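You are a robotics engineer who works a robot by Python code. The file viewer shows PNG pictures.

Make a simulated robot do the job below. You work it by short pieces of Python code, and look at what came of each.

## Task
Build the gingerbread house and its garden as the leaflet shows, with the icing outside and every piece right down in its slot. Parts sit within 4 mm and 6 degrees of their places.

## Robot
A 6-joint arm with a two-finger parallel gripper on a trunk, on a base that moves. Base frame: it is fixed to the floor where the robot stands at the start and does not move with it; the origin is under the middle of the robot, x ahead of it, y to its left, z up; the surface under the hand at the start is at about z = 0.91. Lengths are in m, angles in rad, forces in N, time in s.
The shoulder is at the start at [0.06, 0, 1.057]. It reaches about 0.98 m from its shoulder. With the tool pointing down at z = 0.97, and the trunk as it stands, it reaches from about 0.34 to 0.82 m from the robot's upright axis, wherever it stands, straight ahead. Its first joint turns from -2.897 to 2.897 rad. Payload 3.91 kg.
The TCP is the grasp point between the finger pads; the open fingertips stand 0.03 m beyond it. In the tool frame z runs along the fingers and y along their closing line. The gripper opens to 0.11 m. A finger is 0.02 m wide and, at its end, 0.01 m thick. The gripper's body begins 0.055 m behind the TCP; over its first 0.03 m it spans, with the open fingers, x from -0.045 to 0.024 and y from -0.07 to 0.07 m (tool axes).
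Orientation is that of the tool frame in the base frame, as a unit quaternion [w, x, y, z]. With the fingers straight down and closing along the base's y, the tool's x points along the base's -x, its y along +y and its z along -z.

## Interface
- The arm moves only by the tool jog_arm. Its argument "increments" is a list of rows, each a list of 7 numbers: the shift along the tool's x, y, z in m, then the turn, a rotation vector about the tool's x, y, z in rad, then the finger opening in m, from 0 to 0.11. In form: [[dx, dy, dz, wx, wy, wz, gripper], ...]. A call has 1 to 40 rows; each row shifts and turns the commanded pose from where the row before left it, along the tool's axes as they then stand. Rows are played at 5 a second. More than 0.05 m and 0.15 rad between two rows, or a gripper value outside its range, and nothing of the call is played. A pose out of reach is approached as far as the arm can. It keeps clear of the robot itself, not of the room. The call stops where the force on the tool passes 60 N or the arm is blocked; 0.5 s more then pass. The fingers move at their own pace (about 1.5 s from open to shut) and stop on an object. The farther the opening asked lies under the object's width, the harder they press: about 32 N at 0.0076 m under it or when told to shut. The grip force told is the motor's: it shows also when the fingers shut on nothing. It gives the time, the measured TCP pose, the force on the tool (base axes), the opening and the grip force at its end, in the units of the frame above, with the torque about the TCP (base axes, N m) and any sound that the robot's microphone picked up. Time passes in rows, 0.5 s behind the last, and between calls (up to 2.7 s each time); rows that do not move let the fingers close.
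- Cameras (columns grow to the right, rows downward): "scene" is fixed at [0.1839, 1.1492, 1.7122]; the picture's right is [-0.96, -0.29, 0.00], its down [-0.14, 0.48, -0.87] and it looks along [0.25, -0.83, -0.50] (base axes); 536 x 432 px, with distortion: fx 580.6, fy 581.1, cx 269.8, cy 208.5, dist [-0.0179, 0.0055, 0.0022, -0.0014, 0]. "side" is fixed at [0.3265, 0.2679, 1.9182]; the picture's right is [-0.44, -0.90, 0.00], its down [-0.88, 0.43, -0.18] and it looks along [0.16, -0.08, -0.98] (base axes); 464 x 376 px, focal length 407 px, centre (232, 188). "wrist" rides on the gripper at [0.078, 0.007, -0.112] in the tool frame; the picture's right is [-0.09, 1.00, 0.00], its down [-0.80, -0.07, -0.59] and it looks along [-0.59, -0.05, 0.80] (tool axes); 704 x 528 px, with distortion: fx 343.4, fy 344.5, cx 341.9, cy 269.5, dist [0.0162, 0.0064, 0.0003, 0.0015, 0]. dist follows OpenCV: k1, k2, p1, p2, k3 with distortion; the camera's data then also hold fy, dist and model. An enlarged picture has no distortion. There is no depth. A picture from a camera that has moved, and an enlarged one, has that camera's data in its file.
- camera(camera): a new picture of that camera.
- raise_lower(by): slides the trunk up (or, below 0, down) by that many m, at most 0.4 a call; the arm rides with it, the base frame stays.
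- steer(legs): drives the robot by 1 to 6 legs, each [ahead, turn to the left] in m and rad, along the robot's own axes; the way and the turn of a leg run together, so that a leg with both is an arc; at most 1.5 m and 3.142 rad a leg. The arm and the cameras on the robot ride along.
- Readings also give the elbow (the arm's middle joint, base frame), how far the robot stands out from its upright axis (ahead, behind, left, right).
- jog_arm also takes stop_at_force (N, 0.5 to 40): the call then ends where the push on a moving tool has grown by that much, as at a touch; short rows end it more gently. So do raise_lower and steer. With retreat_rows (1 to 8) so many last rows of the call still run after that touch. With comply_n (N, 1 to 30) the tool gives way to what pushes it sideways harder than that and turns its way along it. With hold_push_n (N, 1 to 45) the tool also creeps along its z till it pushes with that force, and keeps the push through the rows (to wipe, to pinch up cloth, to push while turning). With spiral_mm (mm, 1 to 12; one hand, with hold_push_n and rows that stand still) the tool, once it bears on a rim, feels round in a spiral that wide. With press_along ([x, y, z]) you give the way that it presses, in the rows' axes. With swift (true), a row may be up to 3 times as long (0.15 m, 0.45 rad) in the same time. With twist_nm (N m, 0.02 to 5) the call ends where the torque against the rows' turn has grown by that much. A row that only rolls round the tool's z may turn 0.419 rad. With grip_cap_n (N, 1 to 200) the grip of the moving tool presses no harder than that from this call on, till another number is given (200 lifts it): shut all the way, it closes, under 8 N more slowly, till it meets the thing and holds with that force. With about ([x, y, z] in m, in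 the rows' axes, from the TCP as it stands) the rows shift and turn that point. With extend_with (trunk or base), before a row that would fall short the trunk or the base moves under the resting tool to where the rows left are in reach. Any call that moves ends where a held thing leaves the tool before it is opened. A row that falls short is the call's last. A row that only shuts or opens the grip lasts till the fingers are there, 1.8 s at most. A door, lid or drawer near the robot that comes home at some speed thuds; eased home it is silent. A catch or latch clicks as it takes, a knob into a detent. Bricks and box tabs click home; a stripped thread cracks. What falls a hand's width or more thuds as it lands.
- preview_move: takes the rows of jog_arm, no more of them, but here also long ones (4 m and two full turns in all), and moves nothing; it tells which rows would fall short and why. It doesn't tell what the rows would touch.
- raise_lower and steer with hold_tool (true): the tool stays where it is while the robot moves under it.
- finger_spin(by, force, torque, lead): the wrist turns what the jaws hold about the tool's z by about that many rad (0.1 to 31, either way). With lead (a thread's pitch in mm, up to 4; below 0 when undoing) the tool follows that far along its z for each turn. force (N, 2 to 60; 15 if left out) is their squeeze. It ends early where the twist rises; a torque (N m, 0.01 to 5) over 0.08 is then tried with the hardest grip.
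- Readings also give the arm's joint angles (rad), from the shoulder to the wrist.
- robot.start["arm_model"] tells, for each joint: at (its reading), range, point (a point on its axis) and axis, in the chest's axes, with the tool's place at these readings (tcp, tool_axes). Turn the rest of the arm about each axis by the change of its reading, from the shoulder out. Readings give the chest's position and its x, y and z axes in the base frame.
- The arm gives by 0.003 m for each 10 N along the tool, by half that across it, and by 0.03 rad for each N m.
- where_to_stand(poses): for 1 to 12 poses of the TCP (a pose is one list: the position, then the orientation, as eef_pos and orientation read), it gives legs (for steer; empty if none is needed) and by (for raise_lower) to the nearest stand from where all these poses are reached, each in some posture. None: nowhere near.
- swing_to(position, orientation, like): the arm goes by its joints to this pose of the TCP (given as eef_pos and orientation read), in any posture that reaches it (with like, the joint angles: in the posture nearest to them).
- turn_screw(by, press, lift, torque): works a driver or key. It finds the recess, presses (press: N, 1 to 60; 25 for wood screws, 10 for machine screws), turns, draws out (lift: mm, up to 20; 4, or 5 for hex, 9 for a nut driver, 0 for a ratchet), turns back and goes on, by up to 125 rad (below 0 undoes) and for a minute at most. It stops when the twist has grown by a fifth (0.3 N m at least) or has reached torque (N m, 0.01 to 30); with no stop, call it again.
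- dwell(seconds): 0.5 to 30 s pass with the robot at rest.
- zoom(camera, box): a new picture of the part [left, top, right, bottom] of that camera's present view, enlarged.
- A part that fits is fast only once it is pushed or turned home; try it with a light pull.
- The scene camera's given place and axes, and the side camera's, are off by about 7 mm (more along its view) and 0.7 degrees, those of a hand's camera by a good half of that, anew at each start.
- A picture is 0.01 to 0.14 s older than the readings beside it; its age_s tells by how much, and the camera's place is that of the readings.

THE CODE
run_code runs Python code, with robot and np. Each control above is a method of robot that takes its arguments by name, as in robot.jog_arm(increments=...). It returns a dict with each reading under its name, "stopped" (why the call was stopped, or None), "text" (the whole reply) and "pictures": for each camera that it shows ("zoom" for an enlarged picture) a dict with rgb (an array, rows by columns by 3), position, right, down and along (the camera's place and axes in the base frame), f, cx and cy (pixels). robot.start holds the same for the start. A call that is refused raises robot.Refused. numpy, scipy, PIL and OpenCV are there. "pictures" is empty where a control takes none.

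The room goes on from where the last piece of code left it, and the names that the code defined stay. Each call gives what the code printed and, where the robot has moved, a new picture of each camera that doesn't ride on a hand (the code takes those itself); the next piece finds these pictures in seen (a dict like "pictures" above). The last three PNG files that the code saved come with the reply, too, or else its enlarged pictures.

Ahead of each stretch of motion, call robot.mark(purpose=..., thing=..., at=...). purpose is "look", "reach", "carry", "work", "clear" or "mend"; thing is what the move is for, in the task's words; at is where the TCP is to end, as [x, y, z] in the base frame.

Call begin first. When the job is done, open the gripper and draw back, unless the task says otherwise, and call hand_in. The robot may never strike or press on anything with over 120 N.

Request:
begin()

```text
The code runs in /workdir/runs/start0.
time_s: 0.0
eef_pos: [0.4301, 0.0081, 1.229]
orientation: [0.0, 0.0, 1.0, 0.0]
ft_force: [-0.1, 0.3, -0.2]
wrist_torque: [0.03, -0.01, 0.01]
finger_gap: 0.1098
grip_force: 0.0
joint angles: [-0.024, -0.099, 0.0, 1.833, 0.0, 1.407, 0.024]
elbow: [0.059, -0.0001, 1.4582]
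trunk travel left (down, up): [-0.482, 0.128]
robot x, y, heading: [-0.0, -0.0002, 0.001]
stands out: [0.474, 0.26, 0.263, 0.263]
chest position: [-0.0006, -0.0007, 1.0566]
chest axes: [[1.0, 0.0, 0.0], [0.0, 1.0, 0.0], [0.0, 0.0, 1.0]]
at 0 s; pictures: scene, side
```

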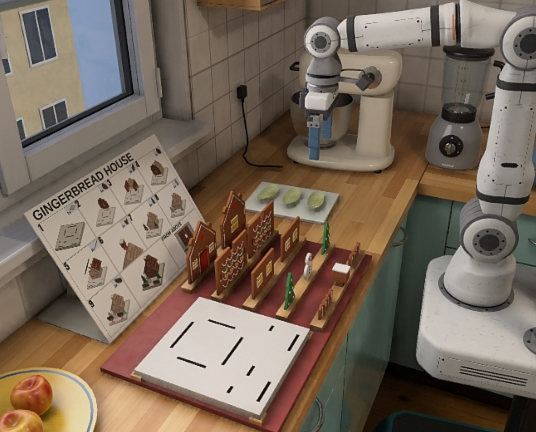

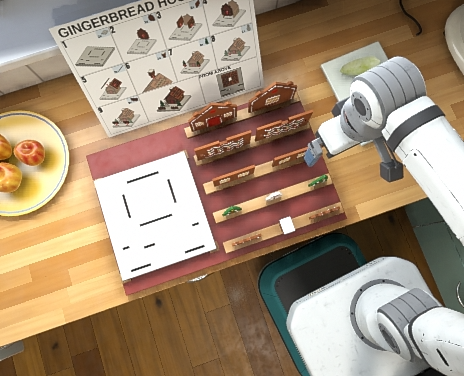

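```python
from PIL import Image
def save(p,name): Image.fromarray(np.asarray(p['rgb']).astype('uint8')).save(name)
r=robot.zoom(camera='side',box=[45,0,275,140]); print(r['text']); z=r['pictures']['zoom']; print(z['rgb'].shape, {k:v for k,v in z.items() if k!='rgb'}); save(z,'a.png')
r=robot.zoom(camera='scene',box=[20,130,220,345]); save(r['pictures']['zoom'],'b.png')
r=robot.camera(camera='wrist'); save(r['pictures']['wrist'],'c.png'); print({k:v for k,v in r['pictures']['wrist'].items() if k!='rgb'})
print(robot.start.keys()); print(robot.start['arm_model'])
```

```text
2.02 times; it has an f, cx and cy of its own
(376, 464, 3) {'position': array([0.3265, 0.2679, 1.9182]), 'right': array([-0.4409, -0.8976,  0.    ]), 'down': array([-0.8825,  0.4335, -0.1821]), 'along': array([ 0.1634, -0.0803, -0.9833]), 'f': 820.5, 'cx': 377.3, 'cy': 379.3, 'age_s': 0.039}
{'position': array([0.3518, 0.0155, 1.3418]), 'right': array([8.830e-02, 9.961e-01, 1.000e-04]), 'down': array([ 0.8013, -0.0711,  0.5941]), 'along': array([ 0.5918, -0.0524, -0.8044]), 'f': 343.4, 'cx': 341.9, 'cy': 269.5, 'fy': 344.5, 'dist': array([0.0162, 0.0064, 0.0003, 0.0015, 0.    ]), 'model': 'radial', 'age_s': 0.024}
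dict_keys(['stopped', 'text', 'time_s', 'eef_pos', 'orientation', 'ft_force', 'wrist_torque', 'finger_gap', 'grip_force', 'joint angles', 'elbow', 'trunk travel left (down, up)', 'robot x, y, heading', 'stands out', 'chest position', 'chest axes', 'pictures', 'arm_model'])
{'at': [-0.02374, -0.09879, 0.0, 1.83329, -0.00017, 1.40708, 0.02391], 'range': [[-2.86234, 2.86234], [-1.46608, 2.05949], [0.0, 0.0], [0.03491, 2.56563], [-2.86234, 2.86234], [-2.00713, 2.00713], [-3.00197, 3.00197]], 'point': [[0.06, 0.0, -0.1598], [0.06, 0.0, 0.0002], [0.0481, -0.0003, 0.1196], [0.0581, -0.0001, 0.4019], [0.1811, 0.0028, 0.4199], [0.4292, 0.0088, 0.379], [0.4292, 0.0087, 0.309]], 'axis': [[0.0, 0.0, -1.0], [-0.0238, 0.9997, 0.0], [0.0, 0.0, 0.0], [-0.0238, 0.9997, 0.0], [0.9864, 0.0235, -0.1629], [-0.0238, 0.9997, -0.0001], [0.0001, -0.0001, -1.0]], 'slides': [False, False, False, False, False, False, False], 'tcp': [0.4292, 0.0087, 0.174], 'tool_axes': [[-1.0, 0.0001, -0.0001], [0.0001, 1.0, -0.0001], [0.0001, -0.0001, -1.0]]}
at 0 s; pictures: a.png, b.png, c.png
```

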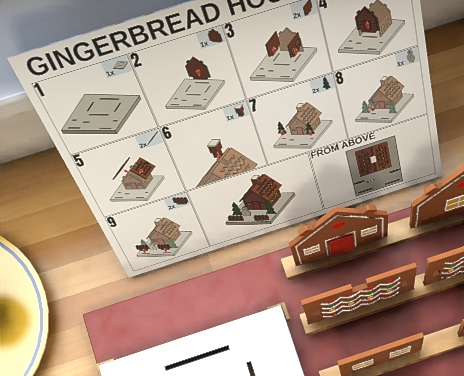

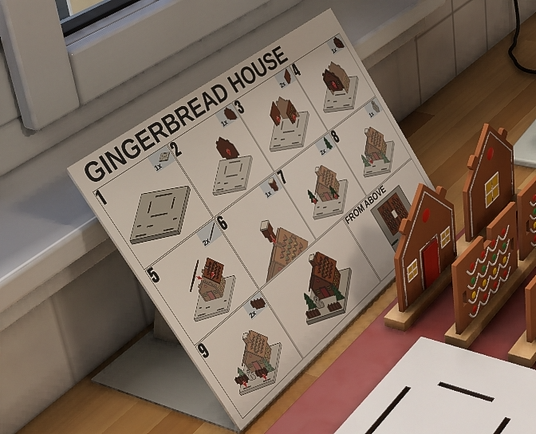

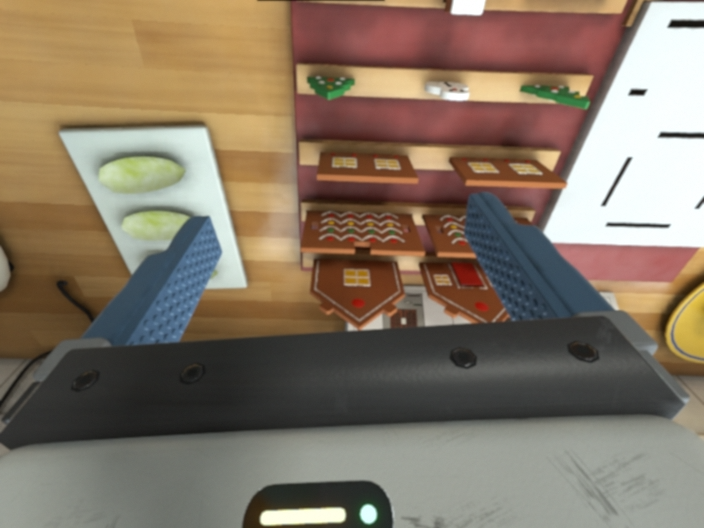

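```python
def zm(cam,box):
    return robot.zoom(camera=cam,box=[float(b) for b in box])['pictures']['zoom']
def tile(ims,name,cols=2,sc=1):
    ims=[np.asarray(i['rgb'] if isinstance(i,dict) else i).astype('uint8') for i in ims]
    h=max(i.shape[0] for i in ims); w=max(i.shape[1] for i in ims)
    rows=(len(ims)+cols-1)//cols
    o=np.zeros((rows*h,cols*w,3),'uint8')
    for k,i in enumerate(ims):
        o[(k//cols)*h:(k//cols)*h+i.shape[0],(k%cols)*w:(k%cols)*w+i.shape[1]]=i
    im=Image.fromarray(o)
    if sc!=1: im=im.resize((int(o.shape[1]*sc),int(o.shape[0]*sc)),Image.LANCZOS)
    im.save(name)
def zc(cam,cx,cy,w):
    ar={'side':376/464,'scene':432/536,'wrist':528/704}[cam]
    return zm(cam,[cx-w/2,cy-w*ar/2,cx+w/2,cy+w*ar/2])
cs=[(92,52),(138,40),(183,27),(228,24),(110,86),(156,75),(195,60),(236,46),(126,113),(175,100),(230,82)]
ims=[zc('side',x,y,56) for x,y in cs]
tile(ims[:4],'a.png',2,1.3);tile(ims[4:8],'b.png',2,1.3);tile(ims[8:],'c.png',2,1.3)
```

```text
at 0 s; pictures: a.png, b.png, c.png
```

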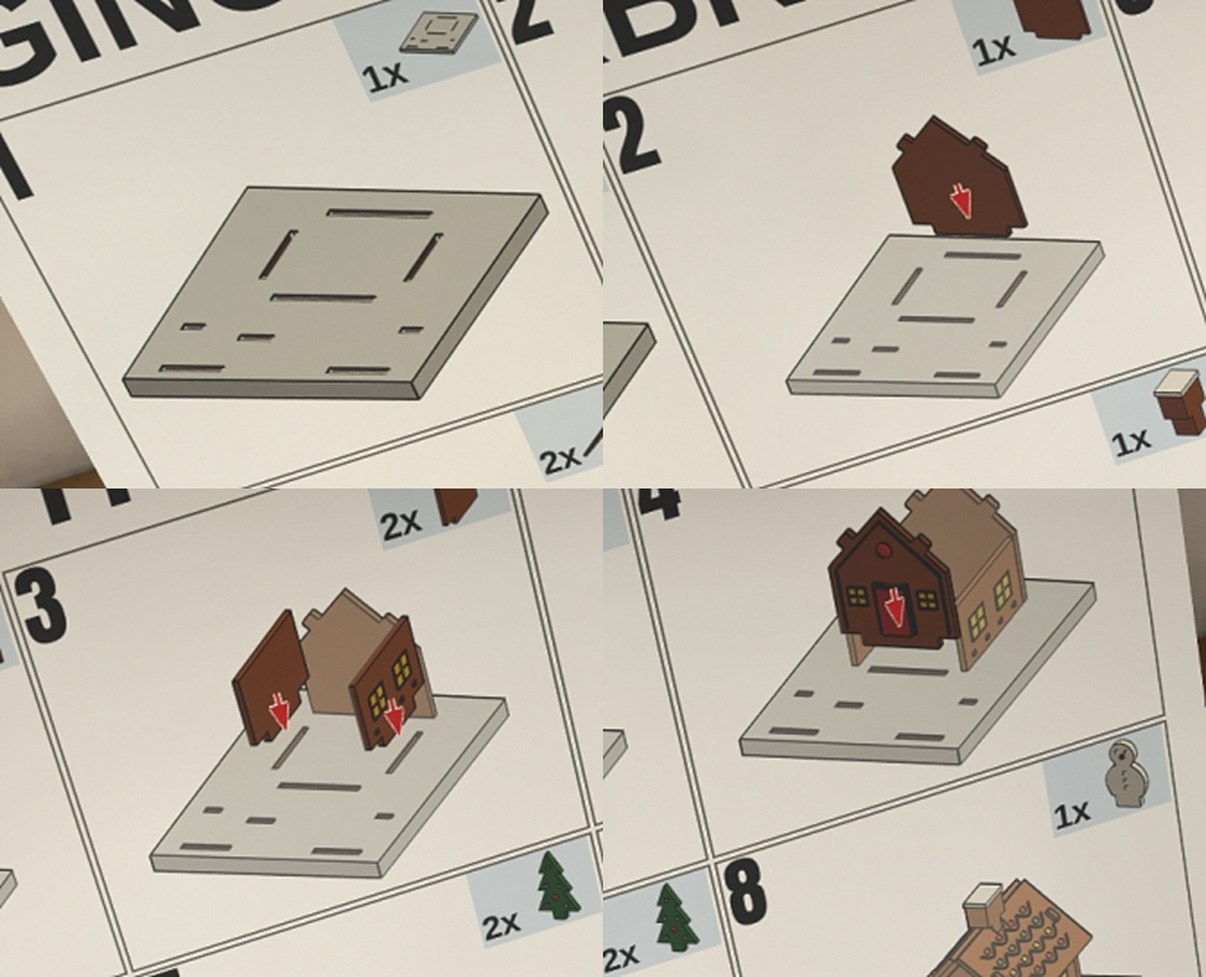

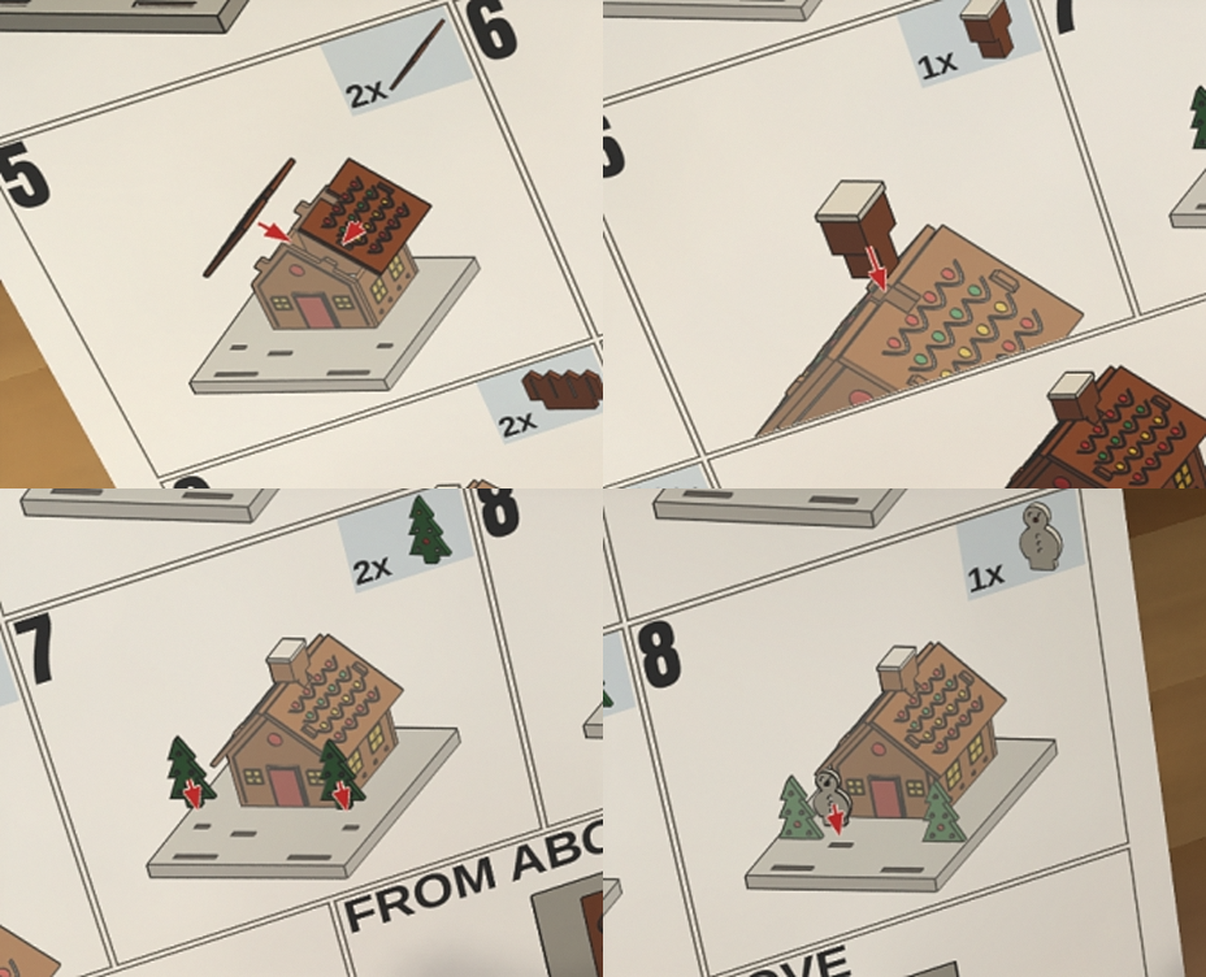

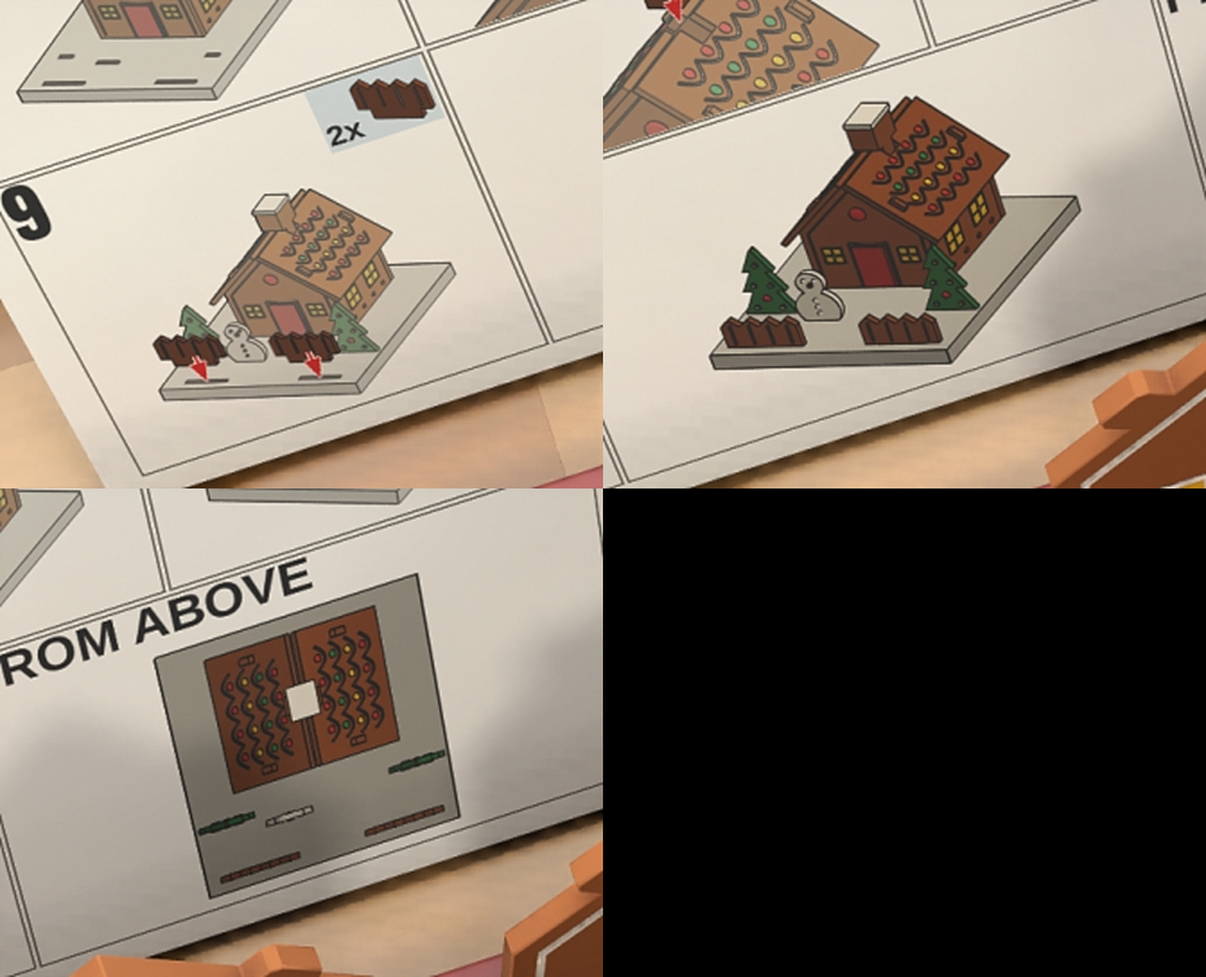

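```python
tile([zc('side',215,125,80),zc('side',280,108,80),zc('side',228,165,80),zc('side',292,150,80)],'a.png',2,1.4)
tile([zc('side',240,225,80),zc('side',310,205,80),zc('side',150,220,160),zc('side',275,210,60)],'b.png',2,1.4)
tile([zc('scene',210,260,100),zc('scene',248,225,100),zc('scene',280,265,100),zc('scene',325,280,120)],'c.png',2,1.3)
```

```text
at 0 s; pictures: a.png, b.png, c.png
```

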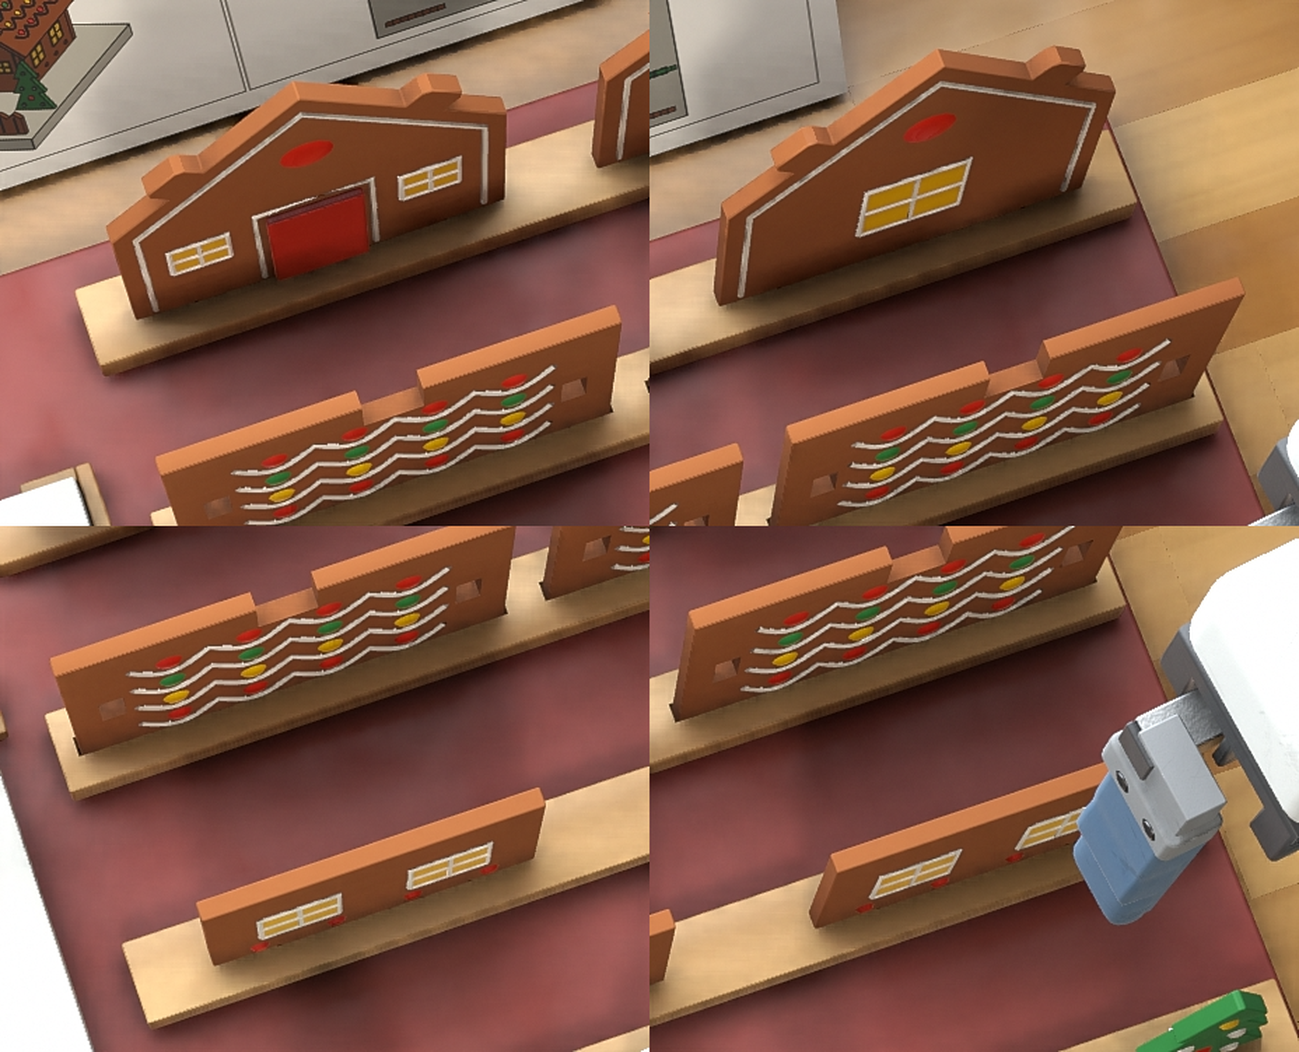

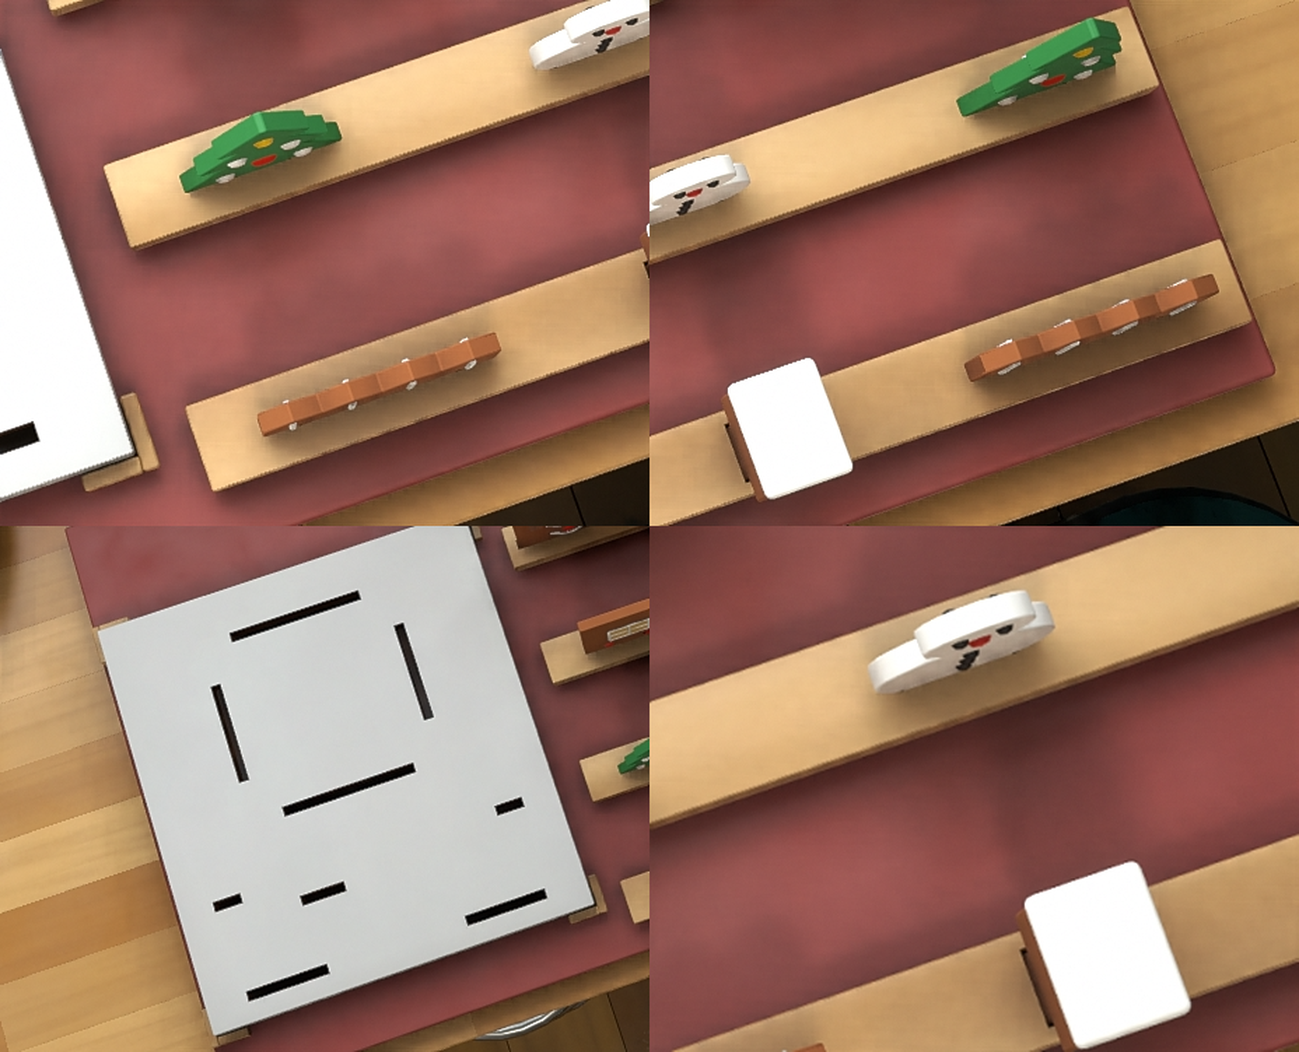

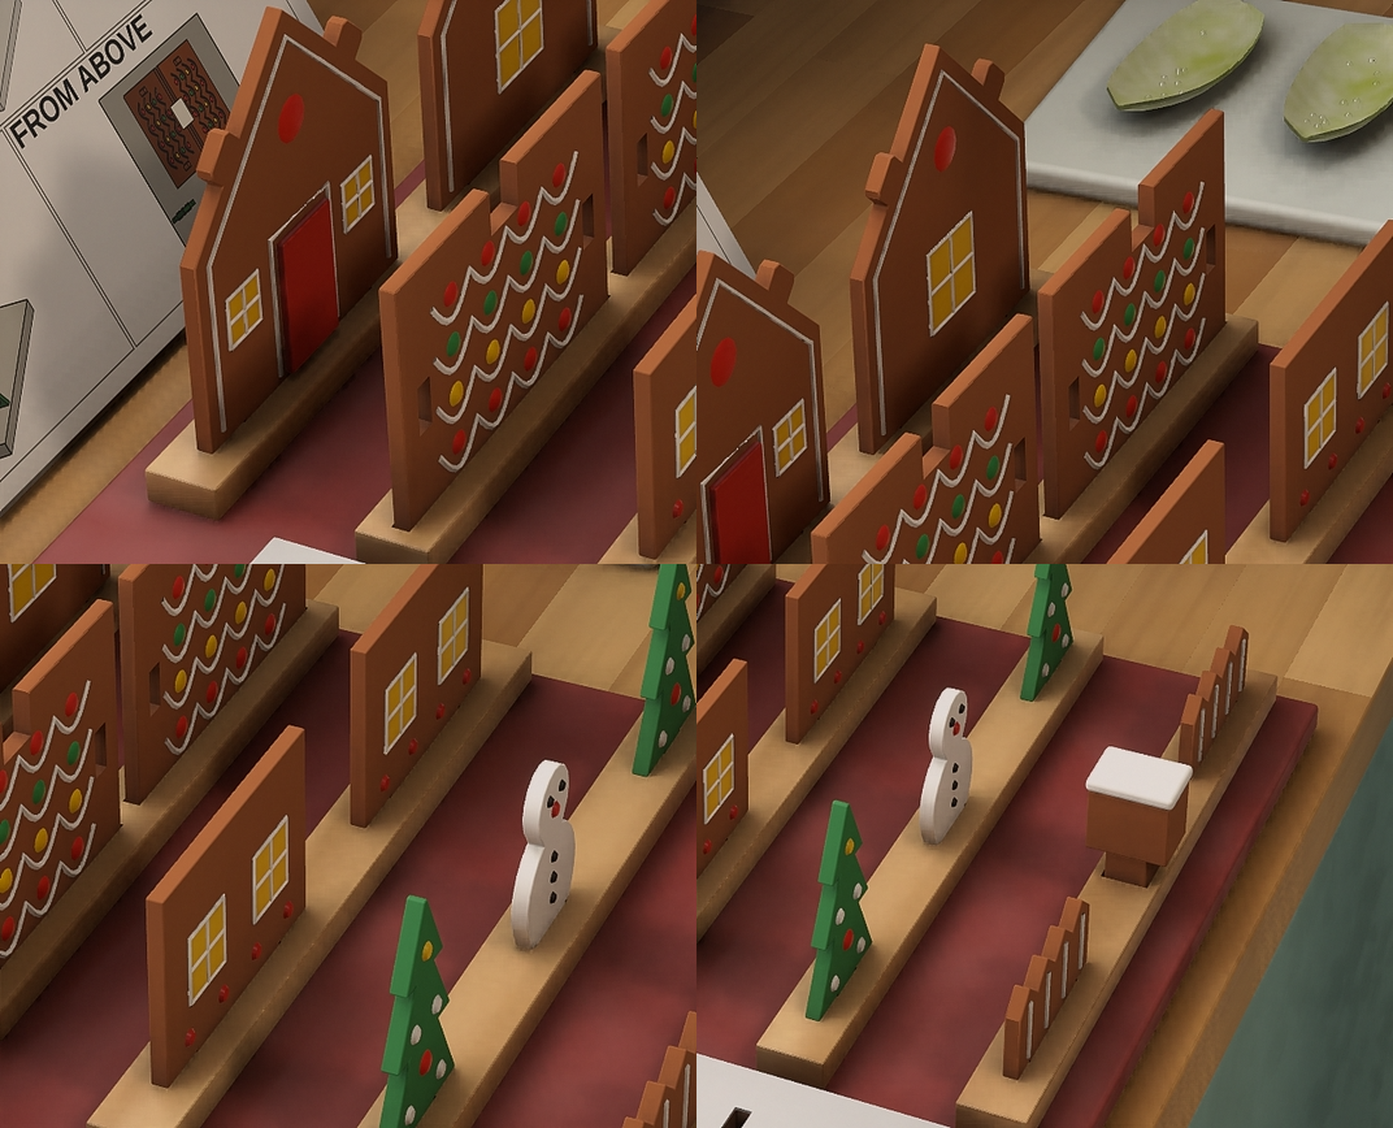

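```python
import cv2, time, pickle
from scipy.spatial.transform import Rotation as Rot
from scipy.optimize import least_squares
SZ={'side':(464,376),'scene':(536,432),'wrist':(704,528)}
F0={'side':(407,232,188),'scene':(580.6,269.8,208.5),'wrist':(343.4,341.9,269.5)}
def mosaic(cam,box,mag=6):
    W,H=SZ[cam]; f,cx,cy=F0[cam]
    l,t,r_,b=box
    F=f*mag; CX=(cx-l)*mag; CY=(cy-t)*mag
    w,h=int((r_-l)*mag),int((b-t)*mag)
    acc=np.zeros((h,w,3),np.float32); wt=np.zeros((h,w),np.float32)
    tw,th=W/mag,H/mag
    nx=max(1,int(np.ceil((r_-l-tw)/(tw*0.9)))+1); ny=max(1,int(np.ceil((b-t-th)/(th*0.9)))+1)
    z0=None
    for x in (np.linspace(l,r_-tw,nx) if nx>1 else [l]):
        for y in (np.linspace(t,b-th,ny) if ny>1 else [t]):
            x=min(max(x,0),W-tw); y=min(max(y,0),H-th)
            z=zm(cam,[x,y,x+tw,y+th])
            if z0 is None: z0=z
            assert np.allclose(z['along'],z0['along'],atol=2e-3),(z['along'],z0['along'])
            s=F/z['f']
            M=np.array([[s,0,CX-s*z['cx']],[0,s,CY-s*z['cy']]])
            im=cv2.warpAffine(np.asarray(z['rgb']).astype(np.float32),M,(w,h),flags=cv2.INTER_CUBIC,borderMode=cv2.BORDER_REPLICATE)
            yy,xx=np.mgrid[0:H,0:W]
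            m=np.clip(np.minimum(np.minimum(xx,W-1-xx),np.minimum(yy,H-1-yy))/15.,0,1).astype(np.float32)+1e-3
            m=cv2.warpAffine(m,M,(w,h))
            acc+=im*m[...,None]; wt+=m
    rgb=np.clip(acc/np.maximum(wt,1e-6)[...,None],0,255).astype('uint8')
    return dict(rgb=rgb,f=F,cx=CX,cy=CY,position=z0['position'],right=z0['right'],down=z0['down'],along=z0['along'],cam=cam)
t0=time.time()
z=zm('side',[232-116,188-94,232+116,188+94]); print({k:v for k,v in z.items() if k!='rgb'})
z=zm('scene',[100,200,200,280]); print({k:v for k,v in z.items() if k!='rgb'})
z=zm('wrist',[500,0,700,150]); print({k:v for k,v in z.items() if k!='rgb'})
print(time.time()-t0)
S0=mosaic('side',(80,70,360,300)); print(time.time()-t0)
save(S0,'a.png')
```

```text
{'position': array([0.3265, 0.2679, 1.9182]), 'right': array([-0.4409, -0.8976,  0.    ]), 'down': array([-0.8825,  0.4335, -0.1821]), 'along': array([ 0.1634, -0.0803, -0.9833]), 'f': 813.4, 'cx': 232.0, 'cy': 188.0, 'age_s': 0.039}
{'position': array([0.1839, 1.1492, 1.7122]), 'right': array([-0.9567, -0.2911,  0.    ]), 'down': array([-0.1448,  0.4759, -0.8675]), 'along': array([ 0.2525, -0.8299, -0.4975]), 'f': 3109.3, 'cx': 909.4, 'cy': 48.8, 'age_s': 0.034}
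{'position': array([0.3518, 0.0155, 1.3418]), 'right': array([8.830e-02, 9.961e-01, 1.000e-04]), 'down': array([ 0.8013, -0.0711,  0.5941]), 'along': array([ 0.5918, -0.0524, -0.8044]), 'f': 1216.2, 'cx': -537.3, 'cy': 934.9, 'age_s': 0.024}
3.163815975189209
16.82769012451172
at 0 s; pictures: a.png
```

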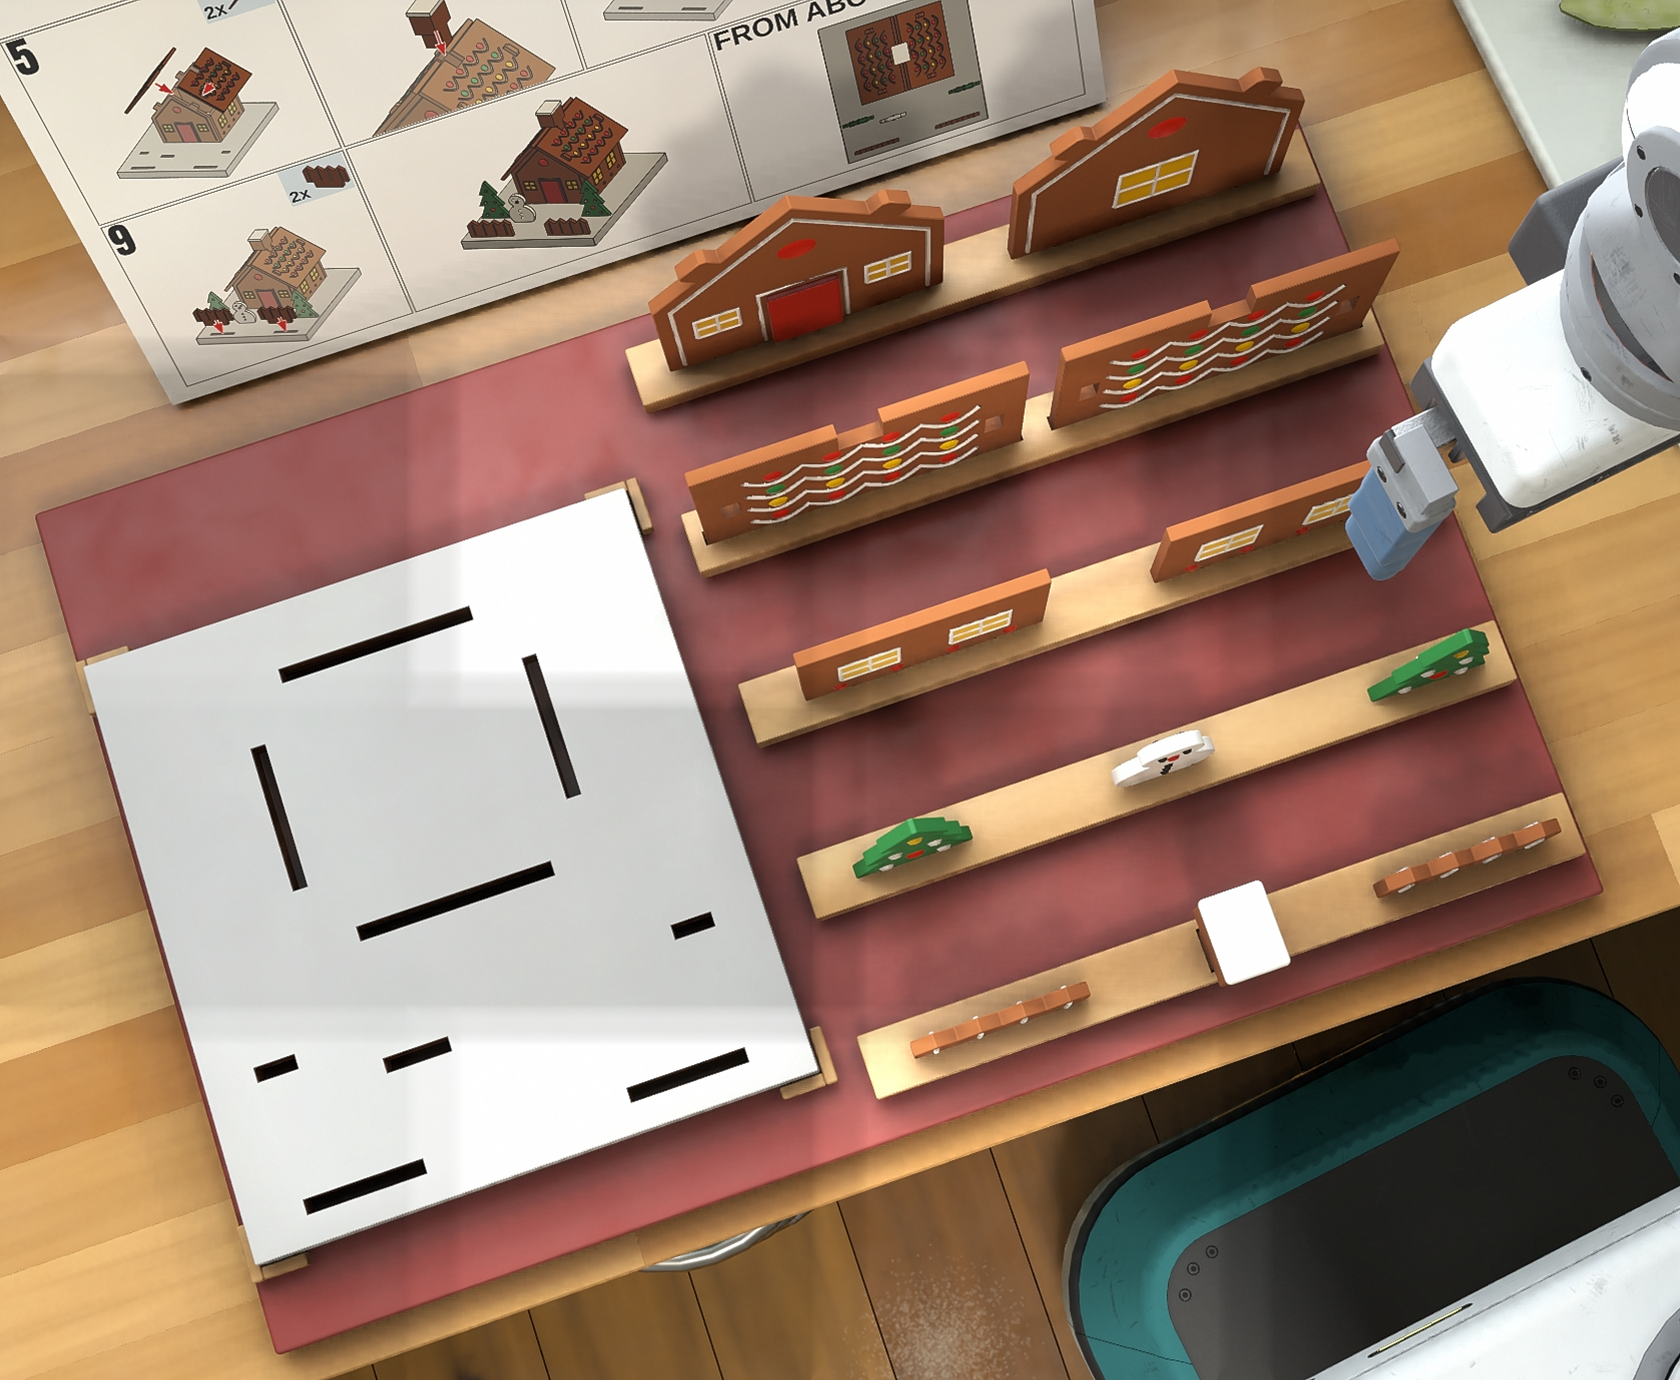

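```python
C0=mosaic('scene',(110,170,390,430)); save(C0,'a.png')
W0=mosaic('wrist',(280,0,704,340),4); save(W0,'b.png')
```

```text
at 0 s; pictures: a.png, b.png
```

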